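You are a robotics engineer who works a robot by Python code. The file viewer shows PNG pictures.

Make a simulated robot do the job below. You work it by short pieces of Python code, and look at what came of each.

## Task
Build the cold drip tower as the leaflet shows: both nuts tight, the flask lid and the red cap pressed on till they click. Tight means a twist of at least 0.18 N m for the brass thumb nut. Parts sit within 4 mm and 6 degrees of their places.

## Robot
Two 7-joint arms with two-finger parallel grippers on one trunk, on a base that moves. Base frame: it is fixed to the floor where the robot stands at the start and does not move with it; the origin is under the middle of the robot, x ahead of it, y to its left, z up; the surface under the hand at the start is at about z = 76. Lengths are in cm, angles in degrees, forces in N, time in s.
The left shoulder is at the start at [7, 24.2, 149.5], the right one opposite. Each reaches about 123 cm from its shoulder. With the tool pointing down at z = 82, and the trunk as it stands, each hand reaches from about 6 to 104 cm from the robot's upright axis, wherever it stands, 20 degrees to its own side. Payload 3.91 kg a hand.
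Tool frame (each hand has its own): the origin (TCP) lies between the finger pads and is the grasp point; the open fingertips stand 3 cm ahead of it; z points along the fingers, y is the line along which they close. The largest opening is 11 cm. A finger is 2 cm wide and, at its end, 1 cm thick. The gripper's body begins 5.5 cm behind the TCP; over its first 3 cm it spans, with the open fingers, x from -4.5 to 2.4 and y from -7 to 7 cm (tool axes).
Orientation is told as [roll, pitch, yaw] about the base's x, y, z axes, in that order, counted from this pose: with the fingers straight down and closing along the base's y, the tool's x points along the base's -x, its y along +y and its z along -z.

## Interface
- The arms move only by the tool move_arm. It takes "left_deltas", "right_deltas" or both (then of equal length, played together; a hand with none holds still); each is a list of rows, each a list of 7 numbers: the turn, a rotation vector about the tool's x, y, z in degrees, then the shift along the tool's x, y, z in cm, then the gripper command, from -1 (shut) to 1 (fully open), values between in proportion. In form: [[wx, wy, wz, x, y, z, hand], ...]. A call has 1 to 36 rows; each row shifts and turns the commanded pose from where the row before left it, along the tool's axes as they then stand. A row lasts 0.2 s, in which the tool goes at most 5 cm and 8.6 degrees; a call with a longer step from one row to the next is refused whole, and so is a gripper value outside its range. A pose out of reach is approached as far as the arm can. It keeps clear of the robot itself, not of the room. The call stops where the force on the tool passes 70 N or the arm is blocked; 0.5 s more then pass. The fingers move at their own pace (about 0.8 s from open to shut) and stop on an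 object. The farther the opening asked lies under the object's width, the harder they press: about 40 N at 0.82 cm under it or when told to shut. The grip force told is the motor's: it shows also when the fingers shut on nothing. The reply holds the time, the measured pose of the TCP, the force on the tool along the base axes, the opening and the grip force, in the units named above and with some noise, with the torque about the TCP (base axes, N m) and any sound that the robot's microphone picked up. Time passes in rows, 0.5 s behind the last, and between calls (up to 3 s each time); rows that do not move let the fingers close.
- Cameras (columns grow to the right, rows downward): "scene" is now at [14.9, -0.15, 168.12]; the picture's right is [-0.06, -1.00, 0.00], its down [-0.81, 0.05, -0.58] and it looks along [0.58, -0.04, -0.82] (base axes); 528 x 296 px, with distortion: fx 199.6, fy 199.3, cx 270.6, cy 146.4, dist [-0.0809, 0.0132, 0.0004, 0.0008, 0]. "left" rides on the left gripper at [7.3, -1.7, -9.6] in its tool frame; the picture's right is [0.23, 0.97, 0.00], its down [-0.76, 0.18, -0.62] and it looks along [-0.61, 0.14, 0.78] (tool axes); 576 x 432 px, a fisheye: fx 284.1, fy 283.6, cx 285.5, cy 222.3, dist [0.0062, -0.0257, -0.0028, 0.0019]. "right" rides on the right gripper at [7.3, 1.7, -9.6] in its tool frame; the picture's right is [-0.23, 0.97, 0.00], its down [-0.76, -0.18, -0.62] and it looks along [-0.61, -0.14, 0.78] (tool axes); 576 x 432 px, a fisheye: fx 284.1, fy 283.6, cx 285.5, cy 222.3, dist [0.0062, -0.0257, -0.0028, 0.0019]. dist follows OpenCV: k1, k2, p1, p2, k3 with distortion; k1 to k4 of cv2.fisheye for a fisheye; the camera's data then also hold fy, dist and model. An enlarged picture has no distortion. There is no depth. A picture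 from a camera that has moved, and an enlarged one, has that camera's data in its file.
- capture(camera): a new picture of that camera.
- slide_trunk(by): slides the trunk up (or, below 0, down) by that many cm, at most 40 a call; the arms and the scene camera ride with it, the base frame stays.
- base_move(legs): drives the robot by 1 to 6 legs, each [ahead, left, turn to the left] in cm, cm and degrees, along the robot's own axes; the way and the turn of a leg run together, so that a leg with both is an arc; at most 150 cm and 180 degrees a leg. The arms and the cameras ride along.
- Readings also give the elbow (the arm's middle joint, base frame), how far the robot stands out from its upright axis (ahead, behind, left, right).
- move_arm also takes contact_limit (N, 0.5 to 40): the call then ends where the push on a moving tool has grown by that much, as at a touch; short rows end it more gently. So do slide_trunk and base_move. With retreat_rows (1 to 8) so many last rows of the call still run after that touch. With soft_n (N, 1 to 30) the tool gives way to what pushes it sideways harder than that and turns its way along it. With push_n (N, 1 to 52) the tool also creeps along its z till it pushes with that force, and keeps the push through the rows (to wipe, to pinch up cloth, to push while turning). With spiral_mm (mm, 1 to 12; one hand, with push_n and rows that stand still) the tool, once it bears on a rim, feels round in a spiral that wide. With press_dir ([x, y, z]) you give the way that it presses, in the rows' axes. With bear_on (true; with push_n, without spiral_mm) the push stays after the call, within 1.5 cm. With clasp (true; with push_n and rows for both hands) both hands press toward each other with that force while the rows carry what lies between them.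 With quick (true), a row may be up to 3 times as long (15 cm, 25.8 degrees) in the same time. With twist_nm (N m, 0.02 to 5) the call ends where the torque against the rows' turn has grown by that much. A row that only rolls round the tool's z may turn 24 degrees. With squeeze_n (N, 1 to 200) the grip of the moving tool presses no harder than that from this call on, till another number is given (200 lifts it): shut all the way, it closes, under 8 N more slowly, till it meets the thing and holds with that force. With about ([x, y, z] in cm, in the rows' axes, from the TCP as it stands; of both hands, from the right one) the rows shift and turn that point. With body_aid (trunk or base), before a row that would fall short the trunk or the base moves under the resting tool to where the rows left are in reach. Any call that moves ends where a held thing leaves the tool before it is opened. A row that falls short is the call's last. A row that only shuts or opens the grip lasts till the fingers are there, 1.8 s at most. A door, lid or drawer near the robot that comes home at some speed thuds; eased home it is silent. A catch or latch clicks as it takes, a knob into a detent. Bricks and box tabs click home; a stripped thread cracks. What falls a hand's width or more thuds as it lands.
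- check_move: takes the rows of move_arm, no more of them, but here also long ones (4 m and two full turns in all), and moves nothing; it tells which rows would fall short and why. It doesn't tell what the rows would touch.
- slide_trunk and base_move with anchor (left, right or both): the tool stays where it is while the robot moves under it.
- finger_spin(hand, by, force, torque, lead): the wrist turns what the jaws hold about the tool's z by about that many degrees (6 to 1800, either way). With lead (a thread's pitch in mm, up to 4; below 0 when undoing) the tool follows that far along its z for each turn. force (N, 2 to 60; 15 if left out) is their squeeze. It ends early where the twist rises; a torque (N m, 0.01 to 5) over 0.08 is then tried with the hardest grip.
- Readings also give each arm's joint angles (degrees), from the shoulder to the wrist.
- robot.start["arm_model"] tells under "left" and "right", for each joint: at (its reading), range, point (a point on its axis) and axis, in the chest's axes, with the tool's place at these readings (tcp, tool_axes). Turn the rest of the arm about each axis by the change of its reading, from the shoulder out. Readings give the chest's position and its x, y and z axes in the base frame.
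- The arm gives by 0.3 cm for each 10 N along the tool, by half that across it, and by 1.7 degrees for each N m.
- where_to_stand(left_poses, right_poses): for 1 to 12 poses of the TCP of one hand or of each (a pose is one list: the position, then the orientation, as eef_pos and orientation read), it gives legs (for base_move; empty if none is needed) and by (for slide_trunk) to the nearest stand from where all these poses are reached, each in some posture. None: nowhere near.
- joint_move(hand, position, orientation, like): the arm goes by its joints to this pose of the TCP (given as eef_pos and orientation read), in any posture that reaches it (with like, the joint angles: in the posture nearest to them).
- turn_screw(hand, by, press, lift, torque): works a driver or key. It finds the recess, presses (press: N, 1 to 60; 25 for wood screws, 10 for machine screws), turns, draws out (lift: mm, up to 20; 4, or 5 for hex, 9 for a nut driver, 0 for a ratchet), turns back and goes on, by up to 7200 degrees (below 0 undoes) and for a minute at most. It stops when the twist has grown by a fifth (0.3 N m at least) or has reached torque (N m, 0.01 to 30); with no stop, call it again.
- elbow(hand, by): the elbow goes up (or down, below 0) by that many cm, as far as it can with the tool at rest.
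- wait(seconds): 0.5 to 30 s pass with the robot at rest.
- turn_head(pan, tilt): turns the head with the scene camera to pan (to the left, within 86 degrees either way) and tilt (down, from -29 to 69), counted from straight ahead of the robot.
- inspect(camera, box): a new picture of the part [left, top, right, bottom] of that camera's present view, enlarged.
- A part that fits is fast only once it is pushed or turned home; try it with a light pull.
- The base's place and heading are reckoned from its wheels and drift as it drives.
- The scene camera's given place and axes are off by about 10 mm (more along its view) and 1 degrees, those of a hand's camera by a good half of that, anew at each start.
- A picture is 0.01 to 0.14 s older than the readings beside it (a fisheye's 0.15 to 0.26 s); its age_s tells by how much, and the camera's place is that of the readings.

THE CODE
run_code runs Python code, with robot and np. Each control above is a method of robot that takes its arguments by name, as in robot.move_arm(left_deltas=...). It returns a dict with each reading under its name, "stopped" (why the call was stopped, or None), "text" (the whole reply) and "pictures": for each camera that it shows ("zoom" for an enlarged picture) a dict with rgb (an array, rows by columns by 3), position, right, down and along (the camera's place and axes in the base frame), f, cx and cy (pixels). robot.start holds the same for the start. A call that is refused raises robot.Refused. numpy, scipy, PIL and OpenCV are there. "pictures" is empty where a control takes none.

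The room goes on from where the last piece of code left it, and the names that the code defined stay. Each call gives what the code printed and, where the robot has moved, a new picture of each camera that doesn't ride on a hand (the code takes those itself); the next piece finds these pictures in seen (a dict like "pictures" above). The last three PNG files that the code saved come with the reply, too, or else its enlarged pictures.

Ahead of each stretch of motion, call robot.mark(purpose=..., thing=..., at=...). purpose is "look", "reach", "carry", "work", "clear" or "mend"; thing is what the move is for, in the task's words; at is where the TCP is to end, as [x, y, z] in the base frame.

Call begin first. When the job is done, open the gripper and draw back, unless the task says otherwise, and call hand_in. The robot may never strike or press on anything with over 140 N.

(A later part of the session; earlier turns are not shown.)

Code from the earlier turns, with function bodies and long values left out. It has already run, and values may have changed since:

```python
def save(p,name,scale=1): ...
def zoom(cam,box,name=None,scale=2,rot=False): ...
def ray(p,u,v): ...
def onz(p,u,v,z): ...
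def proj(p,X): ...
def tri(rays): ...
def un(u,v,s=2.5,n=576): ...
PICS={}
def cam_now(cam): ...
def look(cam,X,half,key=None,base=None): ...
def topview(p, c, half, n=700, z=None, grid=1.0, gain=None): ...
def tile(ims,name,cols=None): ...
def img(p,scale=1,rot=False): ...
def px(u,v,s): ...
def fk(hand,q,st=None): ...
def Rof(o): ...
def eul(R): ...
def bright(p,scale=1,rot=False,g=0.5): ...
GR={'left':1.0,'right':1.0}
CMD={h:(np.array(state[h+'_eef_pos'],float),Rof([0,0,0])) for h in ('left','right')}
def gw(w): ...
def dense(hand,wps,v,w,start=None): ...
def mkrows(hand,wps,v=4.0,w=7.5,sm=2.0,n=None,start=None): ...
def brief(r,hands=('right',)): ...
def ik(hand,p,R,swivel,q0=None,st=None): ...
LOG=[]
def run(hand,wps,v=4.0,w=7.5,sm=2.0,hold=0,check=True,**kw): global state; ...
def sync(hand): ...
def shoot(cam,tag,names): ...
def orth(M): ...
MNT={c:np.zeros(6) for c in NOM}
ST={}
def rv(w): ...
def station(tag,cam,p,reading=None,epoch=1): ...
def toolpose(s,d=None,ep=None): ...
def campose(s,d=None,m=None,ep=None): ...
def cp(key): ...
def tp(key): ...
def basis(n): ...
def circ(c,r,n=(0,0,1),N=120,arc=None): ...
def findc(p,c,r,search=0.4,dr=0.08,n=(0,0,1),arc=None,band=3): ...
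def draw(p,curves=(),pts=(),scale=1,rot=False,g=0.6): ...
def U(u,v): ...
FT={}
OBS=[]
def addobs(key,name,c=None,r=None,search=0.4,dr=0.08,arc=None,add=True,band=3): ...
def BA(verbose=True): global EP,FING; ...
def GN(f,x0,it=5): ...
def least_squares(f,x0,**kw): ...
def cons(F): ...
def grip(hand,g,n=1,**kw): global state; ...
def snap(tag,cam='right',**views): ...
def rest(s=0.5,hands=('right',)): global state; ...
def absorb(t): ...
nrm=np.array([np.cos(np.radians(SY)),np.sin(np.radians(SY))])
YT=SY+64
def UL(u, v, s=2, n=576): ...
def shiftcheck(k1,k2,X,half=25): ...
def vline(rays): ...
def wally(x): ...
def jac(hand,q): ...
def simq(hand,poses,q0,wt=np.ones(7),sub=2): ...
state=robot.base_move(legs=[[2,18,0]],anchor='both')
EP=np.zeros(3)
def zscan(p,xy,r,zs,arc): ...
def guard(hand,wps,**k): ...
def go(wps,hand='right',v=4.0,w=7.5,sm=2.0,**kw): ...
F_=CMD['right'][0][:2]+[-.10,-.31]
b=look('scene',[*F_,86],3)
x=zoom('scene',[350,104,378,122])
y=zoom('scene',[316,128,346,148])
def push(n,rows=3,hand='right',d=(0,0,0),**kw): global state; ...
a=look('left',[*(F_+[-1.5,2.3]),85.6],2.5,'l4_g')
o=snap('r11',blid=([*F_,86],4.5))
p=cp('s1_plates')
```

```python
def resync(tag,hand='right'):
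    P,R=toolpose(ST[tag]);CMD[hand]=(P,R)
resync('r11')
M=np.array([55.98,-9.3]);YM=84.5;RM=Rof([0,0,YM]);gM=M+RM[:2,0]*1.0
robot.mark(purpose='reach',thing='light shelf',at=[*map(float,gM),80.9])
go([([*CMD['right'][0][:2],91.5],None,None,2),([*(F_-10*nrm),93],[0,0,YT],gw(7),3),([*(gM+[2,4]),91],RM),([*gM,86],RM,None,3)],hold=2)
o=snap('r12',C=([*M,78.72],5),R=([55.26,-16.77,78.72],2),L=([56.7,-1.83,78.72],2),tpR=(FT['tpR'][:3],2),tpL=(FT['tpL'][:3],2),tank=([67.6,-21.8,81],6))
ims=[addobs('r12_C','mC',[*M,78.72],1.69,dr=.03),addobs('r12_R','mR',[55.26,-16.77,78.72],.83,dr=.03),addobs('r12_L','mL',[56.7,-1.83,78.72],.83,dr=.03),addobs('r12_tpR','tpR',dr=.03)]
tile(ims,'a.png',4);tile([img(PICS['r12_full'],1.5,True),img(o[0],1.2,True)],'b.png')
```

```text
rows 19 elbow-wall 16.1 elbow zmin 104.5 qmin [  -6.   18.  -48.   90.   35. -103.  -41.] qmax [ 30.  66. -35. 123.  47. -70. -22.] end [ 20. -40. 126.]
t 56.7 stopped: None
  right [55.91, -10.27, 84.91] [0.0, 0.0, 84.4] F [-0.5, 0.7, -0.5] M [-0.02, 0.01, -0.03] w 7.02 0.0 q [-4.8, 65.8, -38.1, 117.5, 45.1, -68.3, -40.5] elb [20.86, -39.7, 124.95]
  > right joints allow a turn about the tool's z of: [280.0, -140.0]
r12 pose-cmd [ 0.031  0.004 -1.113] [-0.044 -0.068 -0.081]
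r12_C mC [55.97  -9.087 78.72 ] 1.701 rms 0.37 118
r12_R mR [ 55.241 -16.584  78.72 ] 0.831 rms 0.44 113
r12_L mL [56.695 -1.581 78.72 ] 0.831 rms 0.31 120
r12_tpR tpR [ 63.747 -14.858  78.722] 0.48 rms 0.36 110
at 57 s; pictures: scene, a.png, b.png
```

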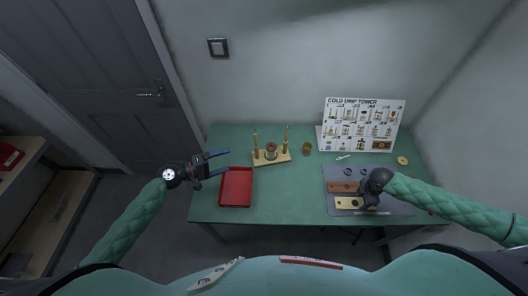

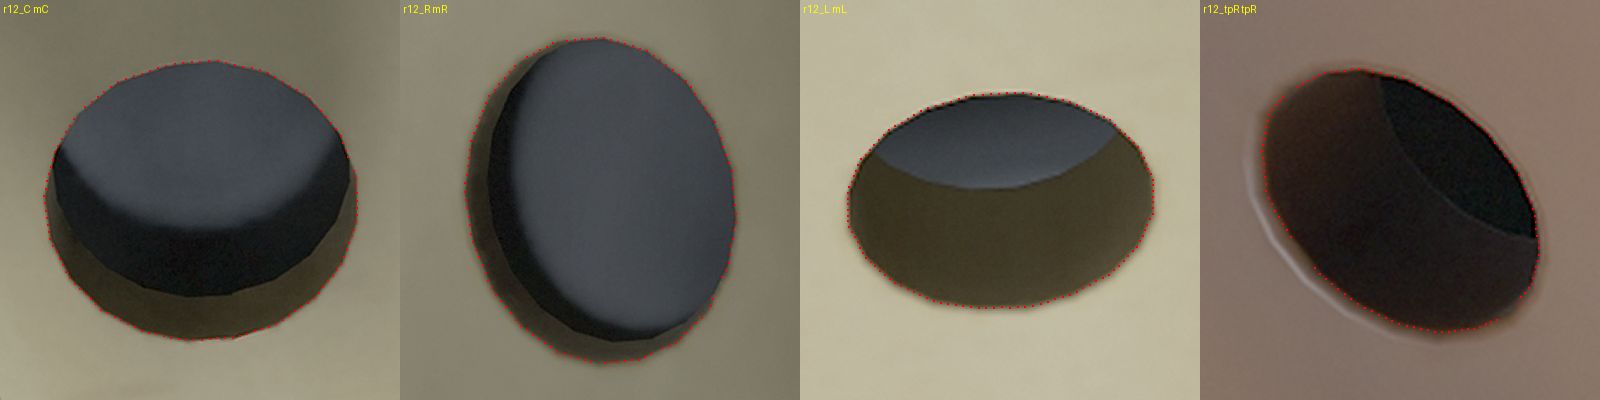

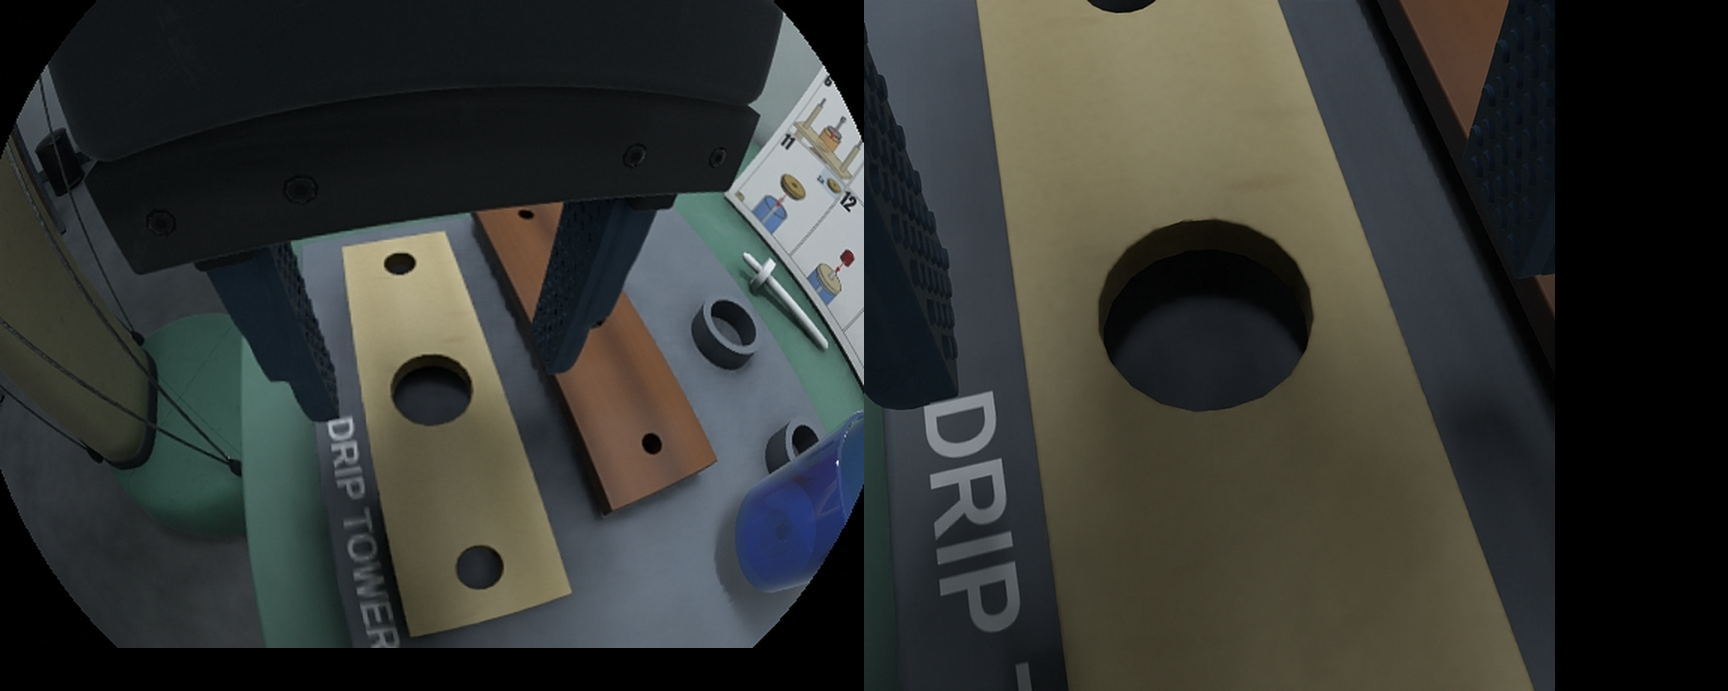

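```python
BA(False)
print(EP,MNT['right'],ST['r12']['d'],ST['r10']['d']);[print(k,FT[k]) for k in ('mC','mL','mR','midL','midR','studL')]
CMD['right']=(np.r_[CMD['right'][0][:2],84.9],RM)
M=FT['mC'][:2].copy();u_=FT['mL'][:2]-FT['mR'][:2];YM=np.degrees(np.arctan2(u_[1],u_[0]));RM=Rof([0,0,YM]);gM=M+RM[:2,0]*1.0;print(YM)
go([([*gM,80.9],RM)],v=1.5,sm=1.5,hold=1)
assert abs(state['right_contact_force'][2])<3
grip('right',-1,squeeze_n=35)
o=snap('r13',C=([*M,78.72],3),R=(FT['mR'][:3],2),L=(FT['mL'][:3],2))
def holes(tag,z=2.2,rs=(1.70,.83),show='a.png',x0=-1):
    H={};ims=[]
    for k,x,r in (('C',x0,rs[0]),('R',x0+7.5,rs[1]),('L',x0-7.5,rs[1])):
        if tag+'_'+k not in PICS: continue
        try:
            f=findc(tp(tag+'_'+k),[x,0,z],r,search=.4,dr=.03);H[k]=f;print(k,f['c'],round(f['r'],3),round(f['rms'],2),f['n']);ims.append(draw(tp(tag+'_'+k),pts=[f['pts']],rot=True))
        except Exception as e: print(k,'no fit')
    if show: tile(ims,show)
    return H
H=holes('r13')
```

```text
[-0.002  0.17  -0.104] [-0.162  0.131  0.145 -0.029  0.178 -0.093] [-0.011 -0.108  0.001 -0.026 -0.014 -0.033] [-0.009  0.071  0.057 -0.013 -0.004  0.   ]
mC [55.963 -9.181 78.67   1.707]
mL [56.704 -1.627 78.643  0.835]
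mR [ 55.219 -16.709  78.726   0.831]
midL [84.14  35.78  88.465  1.101]
midR [86.494 20.973 88.467  1.102]
studL [ 84.143  35.784 100.958   0.301]
84.37639379283426
rows 5 elbow-wall 16.1 elbow zmin 122.0 qmin [ -4.  63. -40. 113.  44. -69. -42.] qmax [ -4.  65. -38. 117.  46. -67. -41.] end [ 20. -39. 122.]
t 58.1 stopped: None
  right [55.84, -10.08, 80.75] [0.1, 0.0, 84.4] F [-0.1, 0.2, 0.0] M [0.02, 0.01, 0.0] w 7.02 0.0 q [-5.2, 62.2, -38.8, 113.3, 42.8, -66.9, -42.3] elb [20.64, -38.01, 121.96]
  > right joints allow a turn about the tool's z of: [280.0, -140.0]
t 59.3 stopped: None
  right [55.87, -10.1, 80.76] [-0.4, -0.2, 84.4] F [-0.2, 0.4, -0.3] M [-0.01, 0.01, 0.04] w 5.74 31.8 q [-5.3, 62.3, -38.7, 113.3, 42.8, -66.6, -42.3] elb [20.27, -38.12, 122.26]
  > right joints allow a turn about the tool's z of: [280.0, -140.0]
r13 pose-cmd [-0.019  0.04  -0.088] [ 0.089 -0.342  0.086]
C [-0.929 -0.012  2.2  ] 1.704 0.53 91
R [ 6.631 -0.017  2.2  ] 0.834 0.42 114
L [-8.083 -0.216  2.2  ] 0.868 0.51 38
at 59 s; pictures: scene, a.png
```

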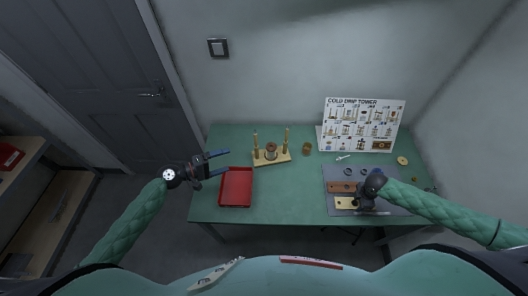

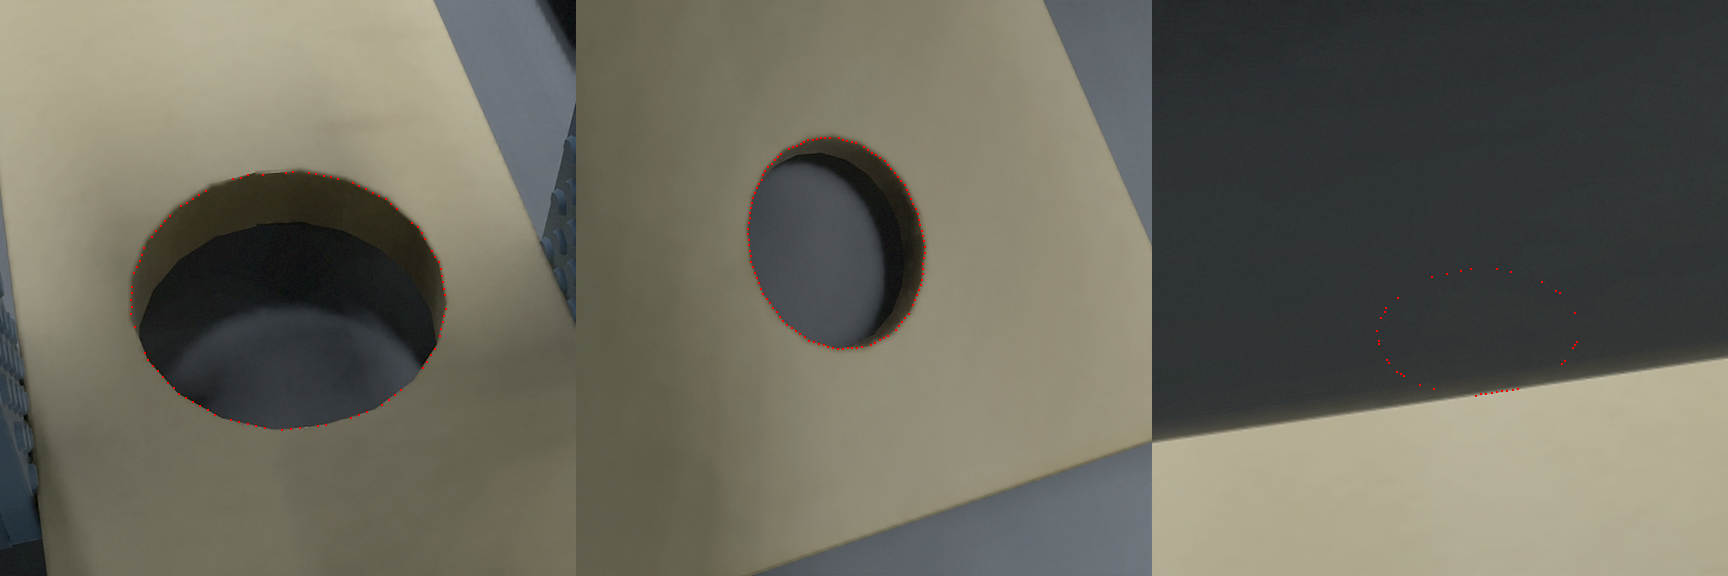

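```python
def stand():
    C=(FT['midL'][:2]+FT['midR'][:2])/2;u=FT['midL'][:2]-FT['midR'][:2];return C,np.degrees(np.arctan2(u[1],u[0]))
C,YS=stand();RS=Rof([0,0,YS]);tg=C+RS[:2,0]*.87
robot.mark(purpose='carry',thing='light shelf',at=[*map(float,tg),91.6])
go([([*gM,86],None,None,3),([63,0,101],),([*(tg-6*nrm+[0,-3]),108],RS),([*tg,108],RS,None,3),([*tg,105],RS,None,1.5)],hold=2)
def lsnap(tag,**views):
    o=snap(tag,'left',**views);return o
def tpt(X): return CMD['right'][0]+CMD['right'][1]@np.array(X,float)
o=snap('r14',C=(tpt([-.87,0,2.1]),3),R=(tpt([6.63,0,2.1]),2))
H=holes('r14',2.1,show=None)
im=addobs('r14_R','studR',dr=.02)
ol=lsnap('l5',L=([*FT['studL'][:2],101.5],3),R=([*FT['studR'][:2],101.5],3),w=([*C,98],12))
tile([draw(tp('r14_R'),pts=[H['R']['pts'],im.fit['pts']],rot=True)]+[bright(p,g=.7).rotate(-90) for p in ol],'a.png',2)
```

```text
rows 21 elbow-wall 16.2 elbow zmin 111.8 qmin [  -5.   23.  -52.  100.   44. -110.  -45.] qmax [ 41.  65. -36. 127.  51. -68. -35.] end [ 54. -10. 112.]
t 64.8 stopped: None
  right [85.24, 27.51, 104.98] [-0.4, 0.3, 99.0] F [-0.4, -0.7, 0.5] M [-0.03, 0.03, 0.02] w 5.74 31.3 q [48.2, 28.5, -62.8, 101.8, 54.4, -99.8, -38.0] elb [57.95, -14.36, 117.9]
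  > right joints allow a turn about the tool's z of: [220.0, -140.0]
r14 pose-cmd [-0.204  0.016  0.003] [-0.262 -0.452 -0.004]
C [-0.874  0.002  2.1  ] 1.695 0.53 84
R [ 6.631 -0.004  2.1  ] 0.827 0.5 97
r14_R studR [ 86.416  20.828 100.957] 0.295 rms 0.26 110
l5 pose-cmd [-0.214 -0.119  0.096] [-0.016 -0.023 -0.182]
at 65 s; pictures: scene, a.png
```

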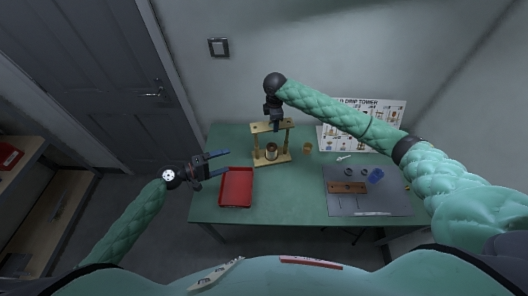

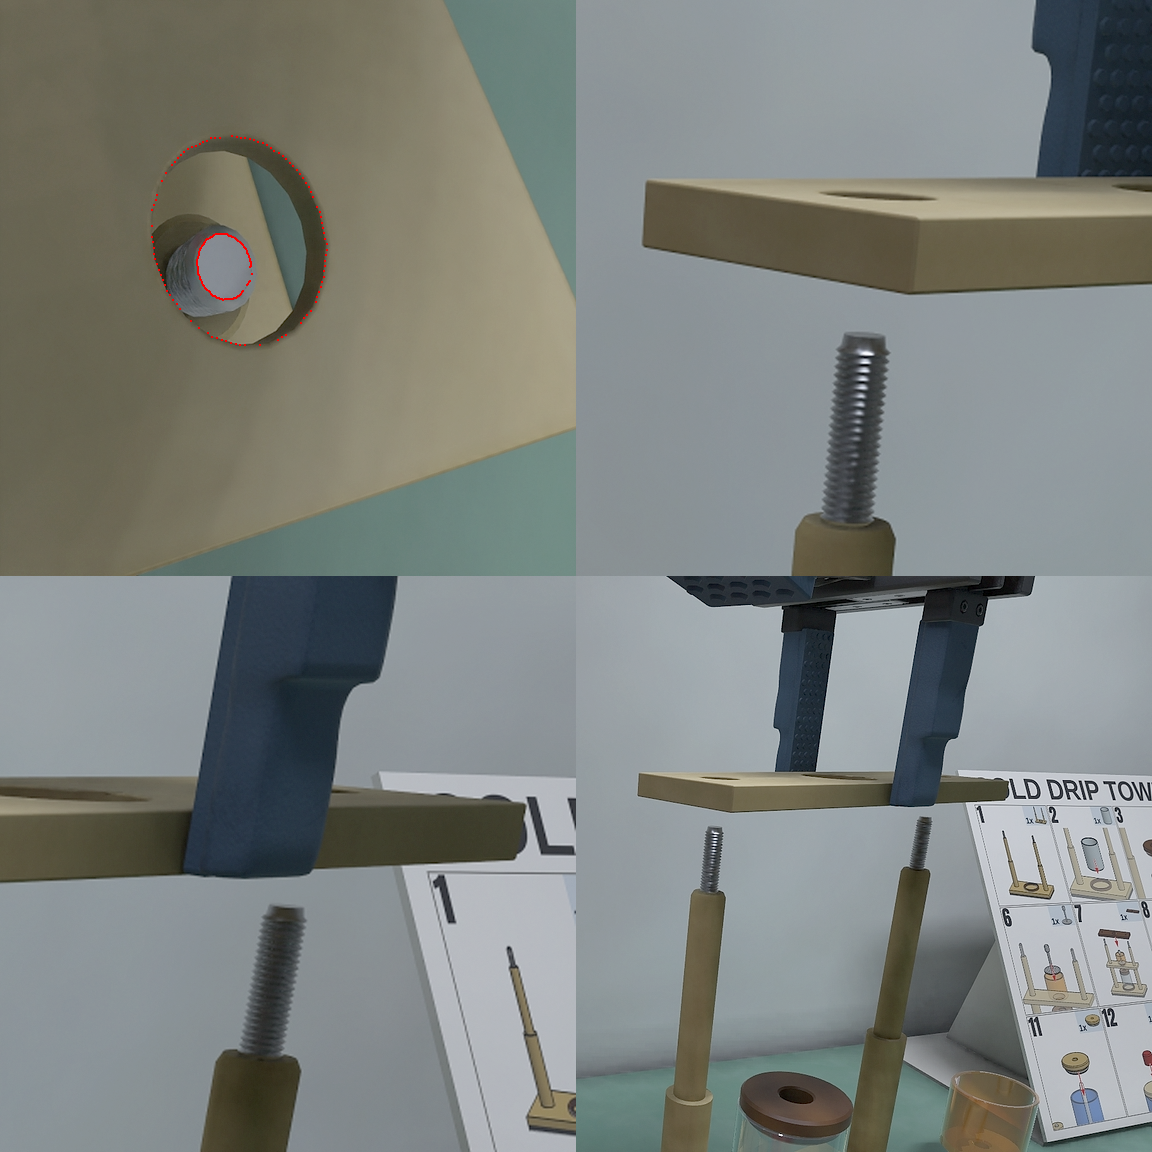

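```python
P,R=toolpose(ST['r14']);hR=P+R@H['R']['c'];hC=P+R@H['C']['c'];hL=2*hC-hR
d=im.fit['c']-hR;print('stud-hole',d,'yaw',np.degrees(np.arctan2(*(hC-hR)[[1,0]])),YS,'hL-studL',hL+[d[0],d[1],0]-(FT['studL'][:3]+im.fit['c']-FT['studR'][:3]))
def lat(key,uv,X):
    o,dd=ray(cp(key),*uv);s=((np.array(X)-o)[:2]@dd[:2])/(dd[:2]@dd[:2]);return o+dd*s
print('left view: stud',lat('l5_L',UL(865-576,335,1),FT['studL'][:3]),'hole',lat('l5_L',UL(878-576,196,1),FT['studL'][:3]))
tg=CMD['right'][0][:2]+d[:2]
go([([*tg,103.8],),([*tg,102.2],)],v=.6,sm=1,hold=2)
o=snap('r15',C=(tpt([-.87,0,2.1]),3),R=(tpt([6.63,0,2.1]),2))
H=holes('r15',2.1,show=None)
im=addobs('r15_R','studR',dr=.02)
ol=lsnap('l5',L=([*FT['studL'][:2],100],3),R=([*FT['studR'][:2],100],3))
P,R=toolpose(ST['r15']);hR=P+R@H['R']['c'];d=im.fit['c']-hR;print('stud-hole',d)
tile([draw(tp('r15_R'),pts=[H['R']['pts'],im.fit['pts']],rot=True)]+[bright(p,g=.7).rotate(-90) for p in ol],'a.png',3)
```

```text
stud-hole [ 0.106 -0.148 -1.985] yaw 99.0751691659782 99.0343061810113 hL-studL [-0.018  0.009  1.897]
left view: stud [ 84.029  35.617 100.931] hole [ 84.033  35.622 102.929]
rows 6 elbow-wall 45.1 elbow zmin 117.2 qmin [  47.   28.  -64.  100.   54. -100.  -39.] qmax [ 48.  28. -63. 101.  55. -98. -38.] end [ 57. -14. 117.]
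t 66.5 stopped: None
  right [85.54, 27.51, 102.39] [-0.4, 0.3, 98.9] F [-0.3, 0.0, -1.1] M [-0.01, 0.02, 0.01] w 5.74 31.7 q [47.1, 28.4, -63.6, 100.0, 53.1, -97.7, -39.0] elb [57.05, -14.37, 117.18]
  > right joints allow a turn about the tool's z of: [230.0, -140.0]
r15 pose-cmd [-0.089  0.14   0.134] [-0.258 -0.441 -0.07 ]
C [-0.864  0.001  2.1  ] 1.693 0.53 92
R [ 6.629 -0.003  2.1  ] 0.826 0.5 99
r15_R studR [ 86.461  21.019 100.957] 0.299 rms 0.19 120
l5 pose-cmd [-0.209 -0.109  0.091] [-0.017 -0.022 -0.182]
stud-hole [-0.061  0.066  0.685]
at 67 s; pictures: scene, a.png
```

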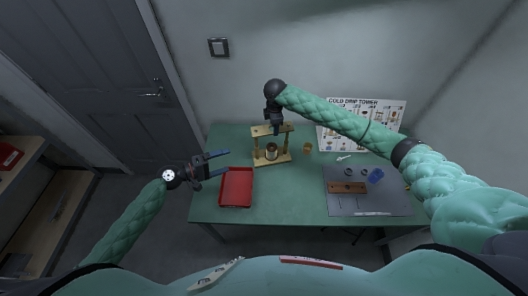

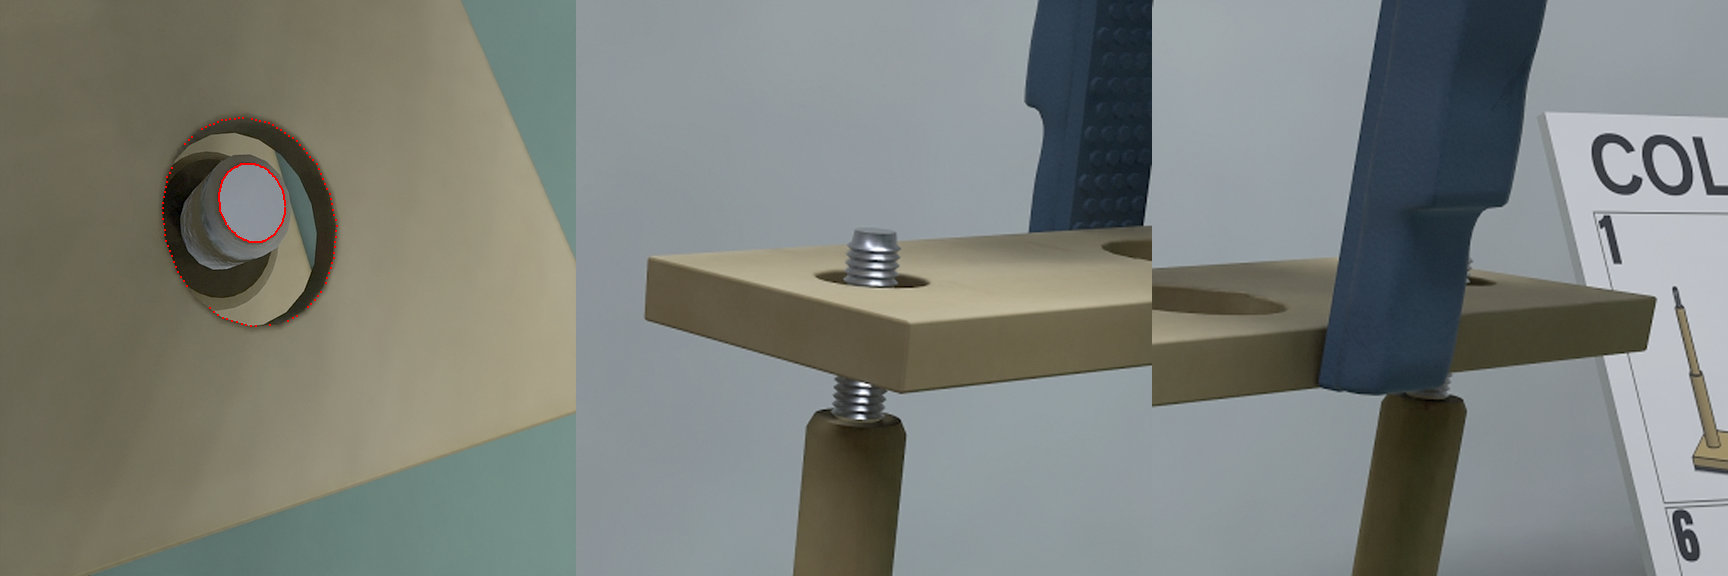

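```python
tg=tg+d[:2]*.8
go([([*tg,100.6],None,None,.3),([*tg,92.2],None,None,.5),([*tg,90.9],None,None,.3)],sm=.01,contact_limit=8)
rest()
o=snap('r16',C=(tpt([-.87,0,2.1]),3),R=(tpt([6.63,0,2.1]),2))
ol=lsnap('l5',L=([*FT['studL'][:2],89],3),w=([*C,95],12))
tile([bright(o[0],rot=True)]+[bright(p,g=.7).rotate(-90) for p in ol],'a.png',3)
```

```text
rows 27 elbow-wall 45.2 elbow zmin 113.9 qmin [ 43.  27. -67.  92.  49. -98. -43.] qmax [ 47.  28. -64.  99.  54. -89. -39.] end [ 54. -13. 114.]
t 72.6 stopped: stopped in row 27 (right hand): the force on the tool changed by as much as was asked; the commanded pose now lies on the row's line, as far along as the tool got
  right [85.51, 27.33, 91.63] [-0.4, 0.2, 98.9] F [0.8, 0.2, 1.5] M [0.1, -0.02, -0.03] w 5.74 31.3 q [42.7, 26.8, -66.5, 92.3, 48.3, -89.2, -42.4] elb [54.78, -13.0, 113.7]
  > right joints allow a turn about the tool's z of: [240.0, -140.0]
  > stopped in row 27 (right hand): the force on the tool changed by as much as was asked; the commanded pose now lies on the row's line, as far along as the tool got
t 73.2 stopped: None
  right [85.49, 27.33, 91.63] [-0.4, 0.3, 98.8] F [0.1, 0.9, 2.1] M [0.26, 0.01, 0.0] w 5.74 31.6 q [42.7, 26.8, -66.5, 92.3, 48.2, -89.2, -42.3] elb [54.78, -13.0, 113.7]
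r16 pose-cmd [-0.054  0.088 -0.015] [-0.072  0.     0.028]
l5 pose-cmd [-0.214 -0.104  0.096] [-0.017 -0.022 -0.182]
at 73 s; pictures: scene, a.png
```

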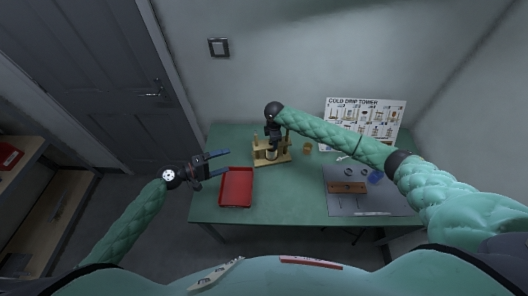

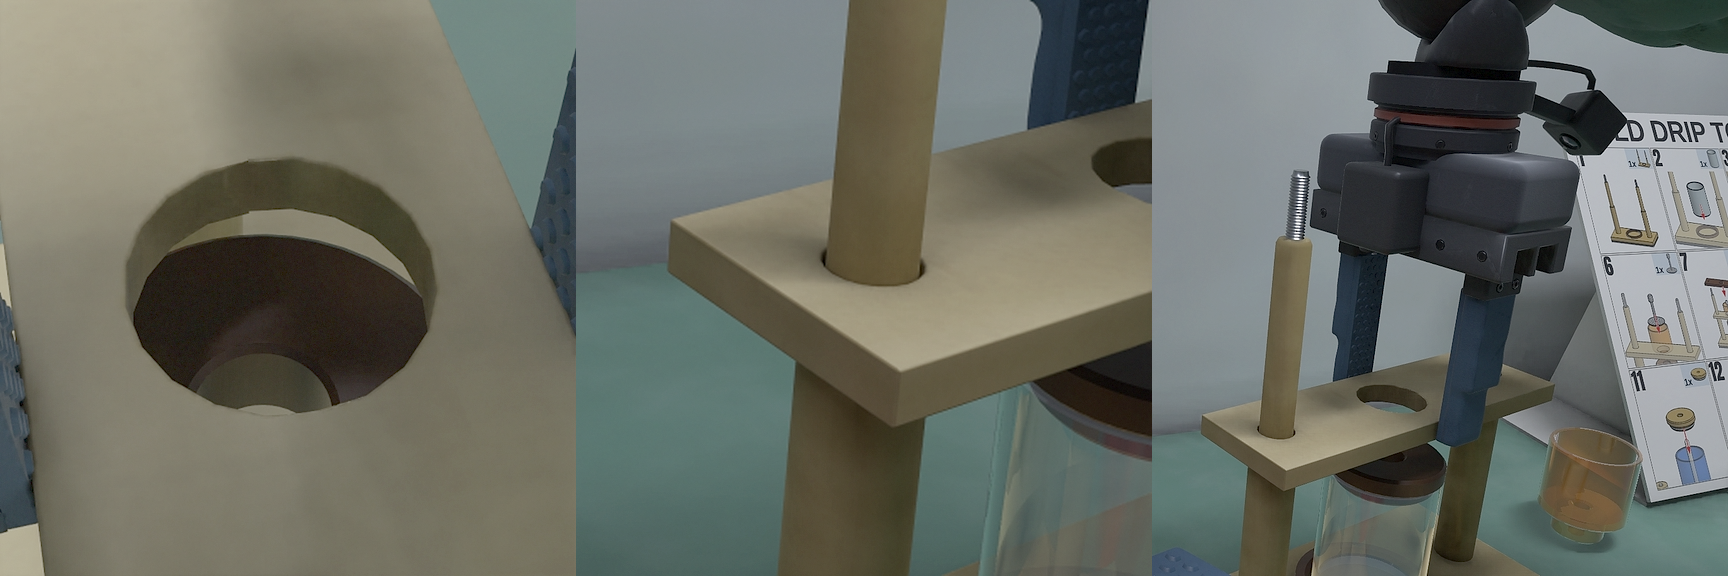

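```python
robot.mark(purpose='clear',thing='light shelf',at=[80,26,100])
grip('right',gw(7.6))
o=snap('r16',C=(tpt([-.87,0,2.1]),3))
print(tri([ray(cp('l0_cup'),*U(1436,800)),ray(cp('l1_cup'),*U(279/.7,(1008-806)/.7)),ray(cp('r2_cup'),*px(460,734,1.5))]))
c0=tri([ray(cp('l0_cup'),*U(1436,800)),ray(cp('r2_cup'),*px(460,734,1.5))])[0]
ims=[addobs(k,'cup',c0,2.55,search=.4,dr=.15) for k in ('l0_cup','l3_cup','r4_cup','r2_cup')]+[addobs('r16_C','shC',[*C,89.47],1.7,dr=.02,add=False)]
tile(ims,'a.png',3)
bright(PICS['l3_cup'],2).rotate(-90).save('b.png')
```

```text
t 73.9 stopped: None
  right [85.48, 27.32, 91.62] [-0.4, 0.3, 98.8] F [0.5, 0.0, -1.0] M [0.02, 0.02, -0.01] w 7.64 0.1 q [42.7, 26.8, -66.5, 92.4, 48.3, -89.3, -42.3] elb [54.78, -13.0, 113.7]
  > right joints allow a turn about the tool's z of: [240.0, -140.0]
r16 pose-cmd [-0.064  0.074 -0.028] [-0.098  0.028  0.029]
(array([87.333,  8.647, 82.313]), [0.055082330404700106, 0.09993437378918764, 0.09722857709936641])
l0_cup cup [87.533  8.681 82.224] 2.694 rms 0.34 104
l3_cup cup [87.728  8.411 82.224] 2.487 rms 0.24 102
r4_cup cup [87.531  8.651 82.224] 2.715 rms 0.28 100
r2_cup cup [87.559  8.828 82.224] 2.707 rms 0.28 88
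r16_C shC [85.328 28.338 89.47 ] 1.705 rms 0.51 97
at 74 s; pictures: scene, a.png, b.png
```

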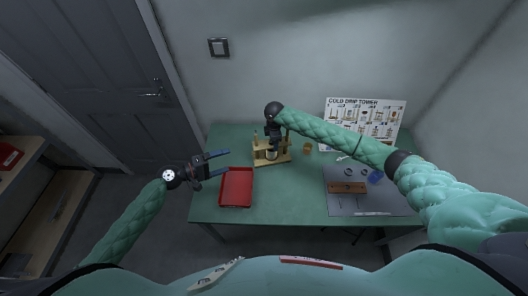

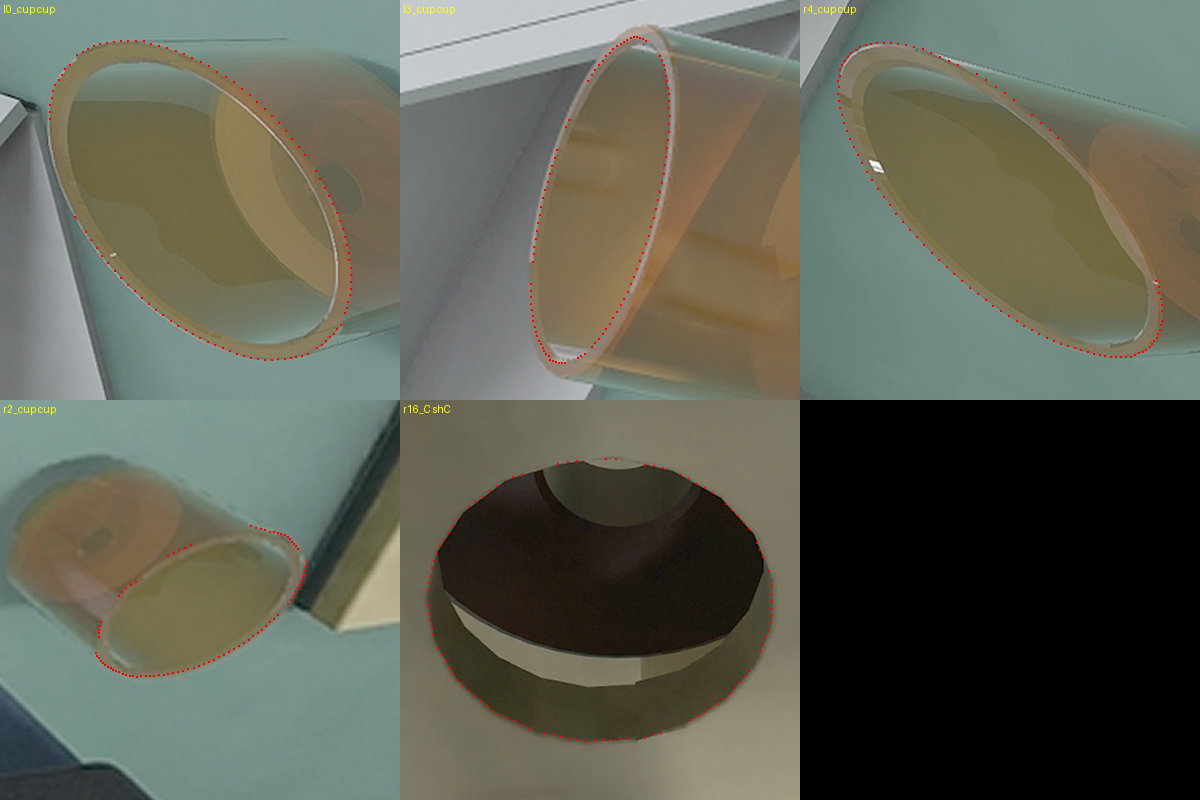

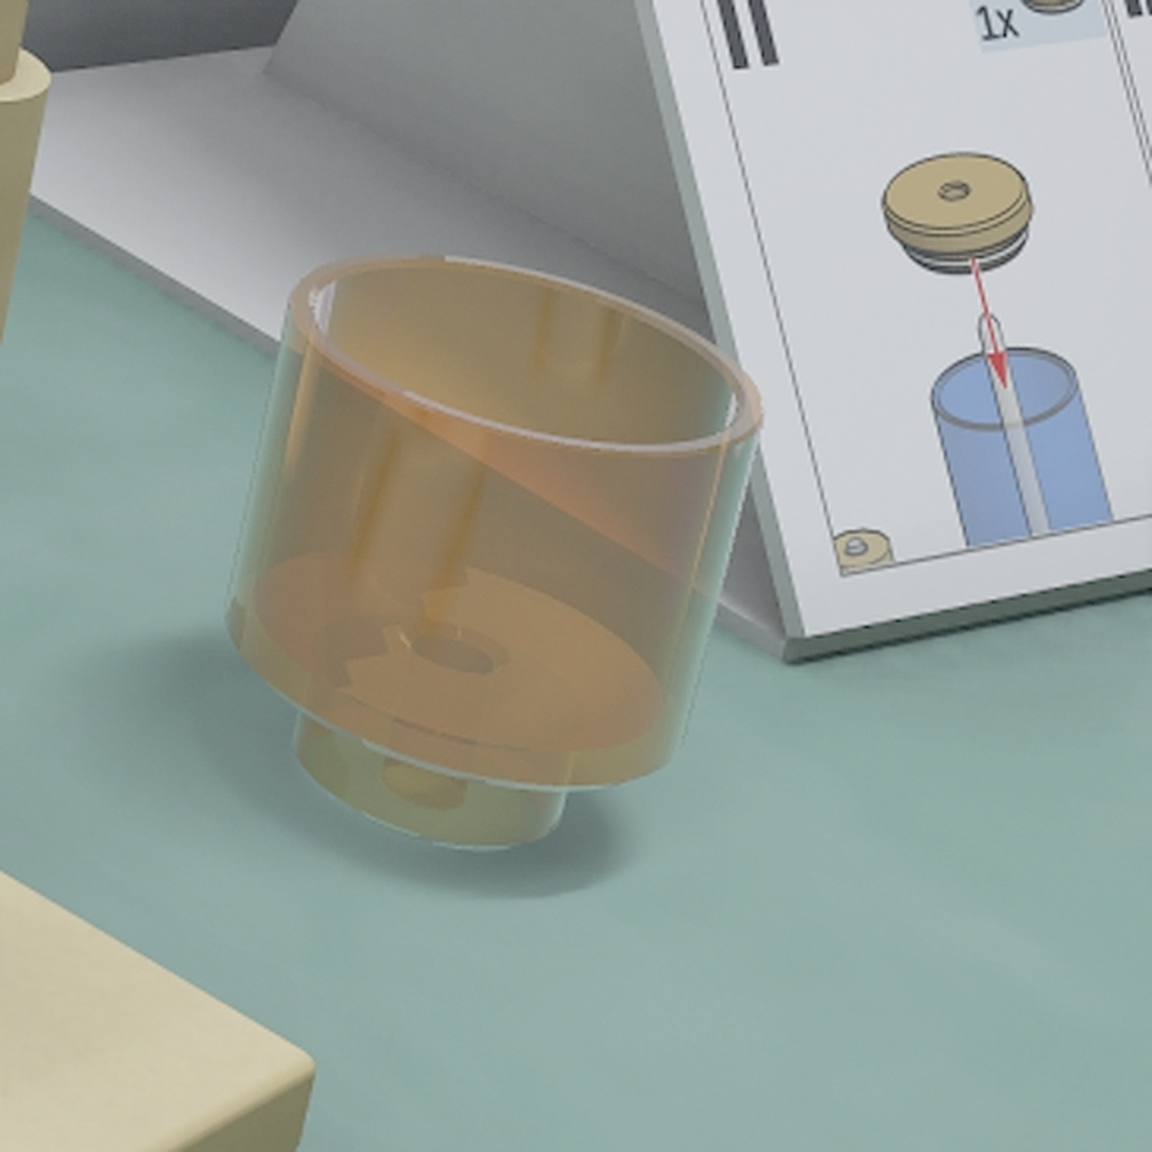

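```python
OBS[:]=[o for o in OBS if o[1]!='cup'];FT.pop('cup')
K=np.array([87.53,8.72]);RK=Rof([0,0,88])
CMD['right']=(np.r_[tg,91.6],RS)
robot.mark(purpose='reach',thing='amber cup',at=[*map(float,K),82])
go([([*tg,101.5],None,None,3),([87,19,103],),([*K,99],RK),([*K,88],RK)],hold=2)
o=snap('r17',cup=([*K,82],4))
im=addobs('r17_cup','cup',[*K,82.25],2.7,search=.3,dr=.02,add=False);tile([im,img(PICS['r17_full'],1,True)],'a.png')
def servo(tag,c,z=None,off=(0,0,0)):
    # commanded xy that puts the tool point 'off' over c (c as measured from station tag); also takes the measured height
    P,R=toolpose(ST[tag]);p0,R0_=CMD['right']
    CMD['right']=(np.r_[p0[:2],P[2]],R0_)
    return p0[:2]+np.array(c)[:2]-(P+R@np.array(off,float))[:2]
g=servo('r17',im.fit['c']);print(g)
```

```text
rows 13 elbow-wall 34.1 elbow zmin 114.2 qmin [ 38.  27. -66.  90.  49. -97. -45.] qmax [ 47.  41. -59. 100.  56. -83. -40.] end [ 48. -23. 116.]
t 77.8 stopped: None
  right [87.58, 8.53, 87.92] [-0.4, 0.0, 87.8] F [-0.7, -0.1, 0.2] M [-0.01, -0.01, -0.02] w 7.64 0.0 q [38.0, 38.7, -60.0, 90.0, 51.1, -82.7, -44.9] elb [48.52, -22.64, 115.92]
  > right joints allow a turn about the tool's z of: [260.0, -130.0]
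r17 pose-cmd [ 0.078 -0.178 -0.043] [-0.084 -0.401 -0.204]
r17_cup cup [87.575  8.692 82.25 ] 2.7 rms 0.42 109
[87.496  8.87 ]
at 78 s; pictures: scene, a.png
```

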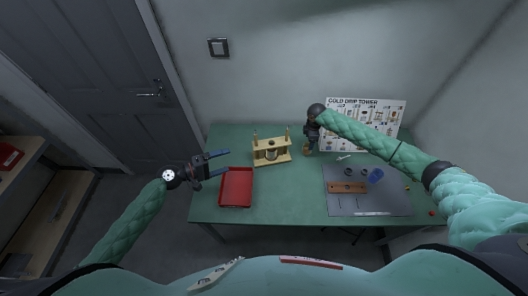

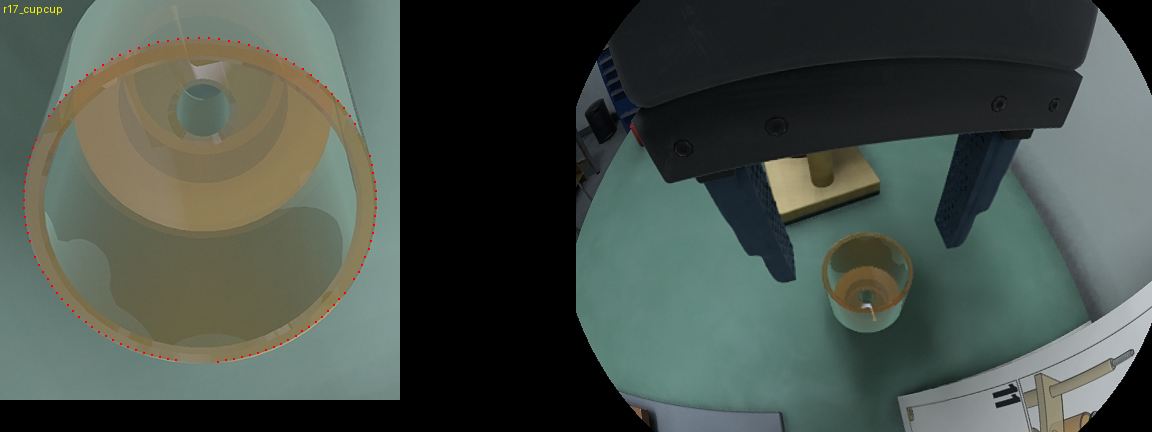

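```python
CMD['right']=(CMD['right'][0],Rof([-.35,.1,87.85]))
go([([*g,82],RK)],v=2,sm=1.5,hold=1)
assert abs(state['right_contact_force'][2])<3
grip('right',-1,squeeze_n=15)
SH=np.array([85.33,28.36]);RK2=Rof([0,0,YS-20])
robot.mark(purpose='carry',thing='amber cup',at=[*map(float,SH),93.9])
go([([*g,87],None,None,3),([79,12,98],),([76.5,21,99.5],RK2),([80,27.5,99.5],RK2),([*SH,98.5],RK2,None,2.5),([*SH,96.4],RK2,None,1.2)],hold=2)
o=snap('r18',cup=(tpt([0,0,1.5]),5))
f=findc(tp('r18_cup'),[0,0,-.25],2.7,search=.3,dr=.03);print(f['c'],f['r'],f['n'])
look('right',FT['studR'][:3],2,'r18_studR',cp('r18_full'));im=addobs('r18_studR','studR',dr=.02)
ol=lsnap('l5',g=([*SH,91],4))
tile([draw(cp('r18_cup'),[circ([*SH,89.47],1.7,N=200)],pts=[f['pts']],scale=1.4,rot=True),draw(cp('l5_g'),[circ([*SH,89.47],1.7,N=200),circ([*SH,90.55],1.6,N=200),circ([*SH,91.95],2.7,N=200)],scale=1.4,rot=-90),im],'a.png')
```

```text
rows 5 elbow-wall 35.9 elbow zmin 113.9 qmin [ 37.  36. -61.  84.  50. -83. -47.] qmax [ 38.  38. -60.  89.  51. -79. -45.] end [ 48. -21. 114.]
t 79.2 stopped: None
  right [87.51, 8.86, 81.99] [-0.2, 0.1, 88.0] F [0.2, 0.0, 0.0] M [-0.02, -0.01, 0.01] w 7.64 0.1 q [36.3, 36.2, -61.2, 84.2, 49.2, -78.3, -47.1] elb [48.57, -20.67, 113.62]
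  > right joints allow a turn about the tool's z of: [260.0, -130.0]
t 81.7 stopped: None
  right [87.52, 8.73, 82.18] [-0.2, -0.1, 88.1] F [0.5, 1.4, 1.1] M [0.02, -0.01, 0.01] w 5.34 11.8 q [36.2, 36.2, -61.1, 84.3, 49.4, -78.2, -47.2] elb [48.57, -20.67, 113.62]
  > right joints allow a turn about the tool's z of: [260.0, -130.0]
rows 16 elbow-wall 32.5 elbow zmin 113.4 qmin [  37.   25.  -61.   85.   48. -100.  -47.] qmax [ 42.  43. -59. 110.  53. -80. -18.] end [ 54. -12. 113.]
t 85.8 stopped: None
  right [85.43, 28.43, 96.38] [-0.1, 0.0, 79.2] F [-0.4, -0.3, -0.1] M [0.03, 0.02, 0.02] w 5.34 11.9 q [41.9, 25.8, -61.6, 96.0, 47.8, -95.6, -22.5] elb [54.97, -11.94, 113.16]
  > right joints allow a turn about the tool's z of: [220.0, -160.0]
r18 pose-cmd [ 0.013  0.101 -0.069] [-0.073 -0.121  0.171]
[ 0.184  0.005 -0.25 ] 2.701088360973928 105
r18_studR studR [ 86.523  21.072 100.957] 0.295 rms 0.20 114
l5 pose-cmd [-0.184 -0.134  0.071] [-0.083  0.003 -0.182]
at 86 s; pictures: scene
```

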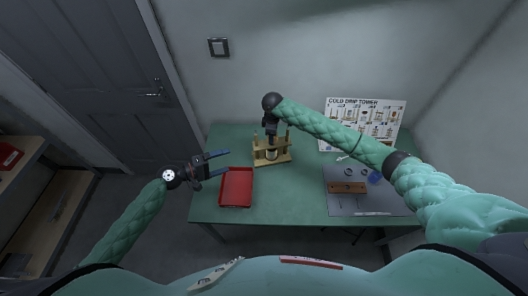

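```python
tile([draw(cp('r18_cup'),[circ([*SH,89.47],1.7,N=200)],pts=[f['pts']],scale=1.4,rot=True),draw(cp('l5_g'),[circ([*SH,89.47],1.7,N=200),circ([*SH,90.55],1.6,N=200),circ([*SH,91.95],2.7,N=200)],scale=1.4,rot=-90)],'a.png')
```

```text
at 86 s; pictures: a.png
```

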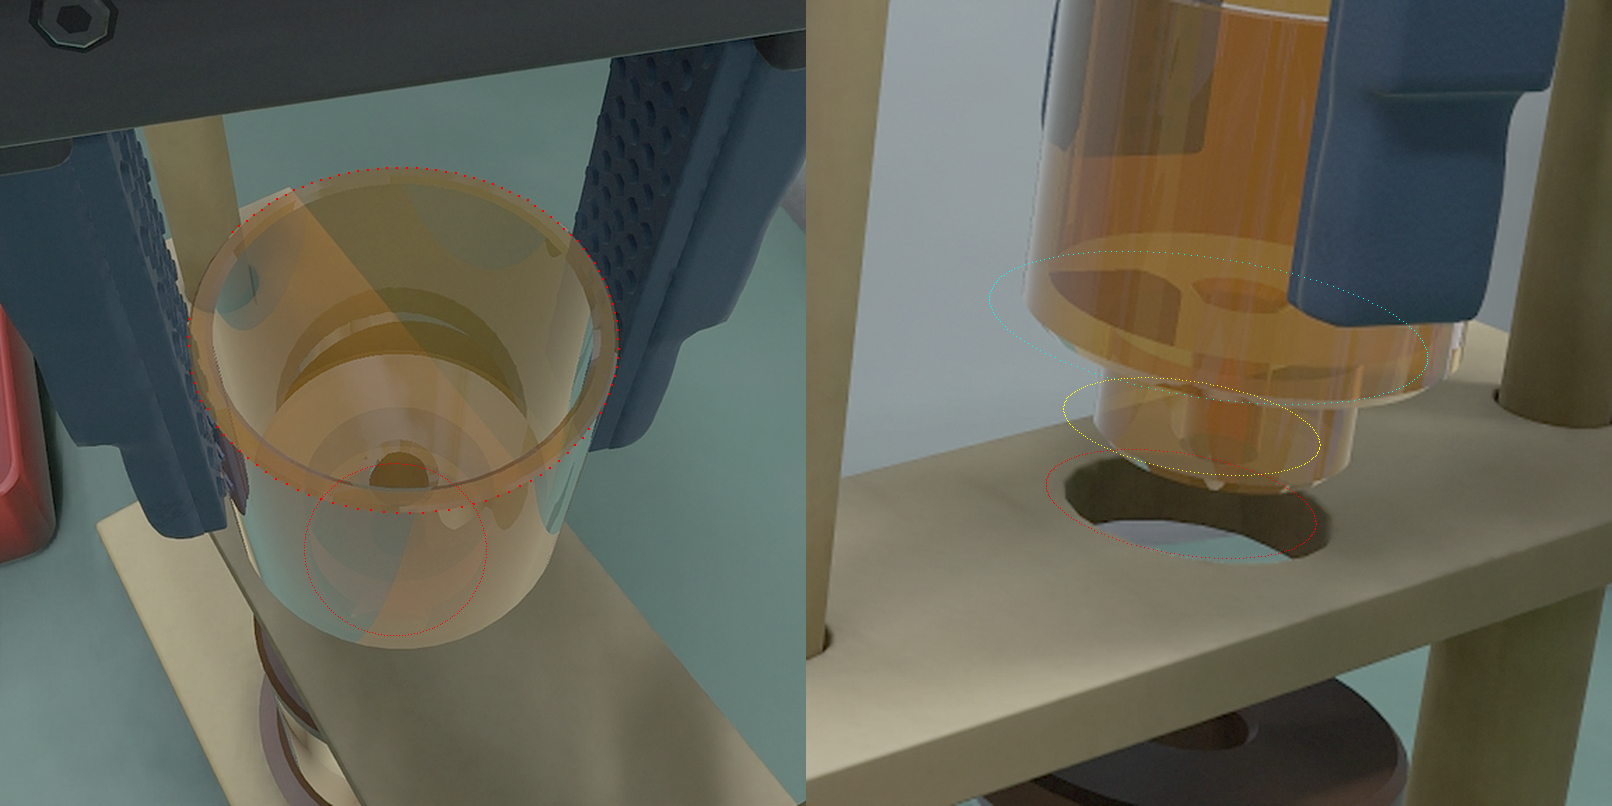

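```python
tg=SH-RK2[:2,0]*.26
go([([*tg,95.7],),([*tg,93.5],)],v=.3,sm=.01,contact_limit=6)
zc_=state['right_eef_pos'][2]
ol=lsnap('l5',g=([*SH,91],4))
tile([bright(ol[0],1.4).rotate(-90)],'a.png')
# filter measurements from earlier pictures
for k in ('r7_filt','r8_filt'): print(k,PICS[k]['f'],PICS[k]['cx'],PICS[k]['cy'])
kt=tri([ray(cp('r7_filt'),*U(1485,769)),ray(cp('r0_wide'),*un(1101,1113))]);print('knob top',kt)
kb=tri([ray(cp('r7_filt'),*U(1319,908)),ray(cp('r0_wide'),*un(1045,1057))]);print('disc',kb)
ims=[addobs(k,'filt',[59.5,-51.6,76.45],2.35,search=.4,dr=.15) for k in ('r7_filt','r8_filt','r0_wide','s2_right')]
tile(ims,'b.png')
```

```text
rows 10 elbow-wall 47.2 elbow zmin 112.6 qmin [ 41.  25. -62.  93.  47. -96. -23.] qmax [ 42.  26. -62.  95.  48. -94. -23.] end [ 54. -11. 113.]
t 88.4 stopped: stopped in row 10 (right hand): the force on the tool changed by as much as was asked; the commanded pose now lies on the row's line, as far along as the tool got
  right [85.27, 28.6, 93.91] [0.0, 0.0, 79.2] F [-0.3, 0.0, -0.9] M [-0.01, 0.04, 0.02] w 5.34 12.1 q [41.1, 25.2, -62.3, 94.0, 46.7, -93.7, -23.1] elb [53.88, -11.52, 112.46]
  > right joints allow a turn about the tool's z of: [220.0, -160.0]
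  > stopped in row 10 (right hand): the force on the tool changed by as much as was asked; the commanded pose now lies on the row's line, as far along as the tool got
l5 pose-cmd [-0.15  -0.145  0.054] [-0.086  0.011 -0.184]
r7_filt 975.9 1134.8 405.8
r8_filt 994.2 1135.9 394.9
knob top (array([ 59.417, -51.306,  82.135]), [0.054158789091291785, 0.05415878909129777])
disc (array([ 59.463, -51.398,  76.404]), [0.05656311095541222, 0.05656311095541316])
r7_filt filt [ 59.437 -51.423  76.45 ] 2.271 rms 0.16 116
r8_filt filt [ 59.43  -51.406  76.45 ] 2.268 rms 0.16 119
r0_wide filt [ 59.478 -51.402  76.45 ] 2.263 rms 0.11 105
s2_right filt [ 59.331 -51.268  76.45 ] 2.266 rms 0.17 114
at 88 s; pictures: scene, a.png, b.png
```

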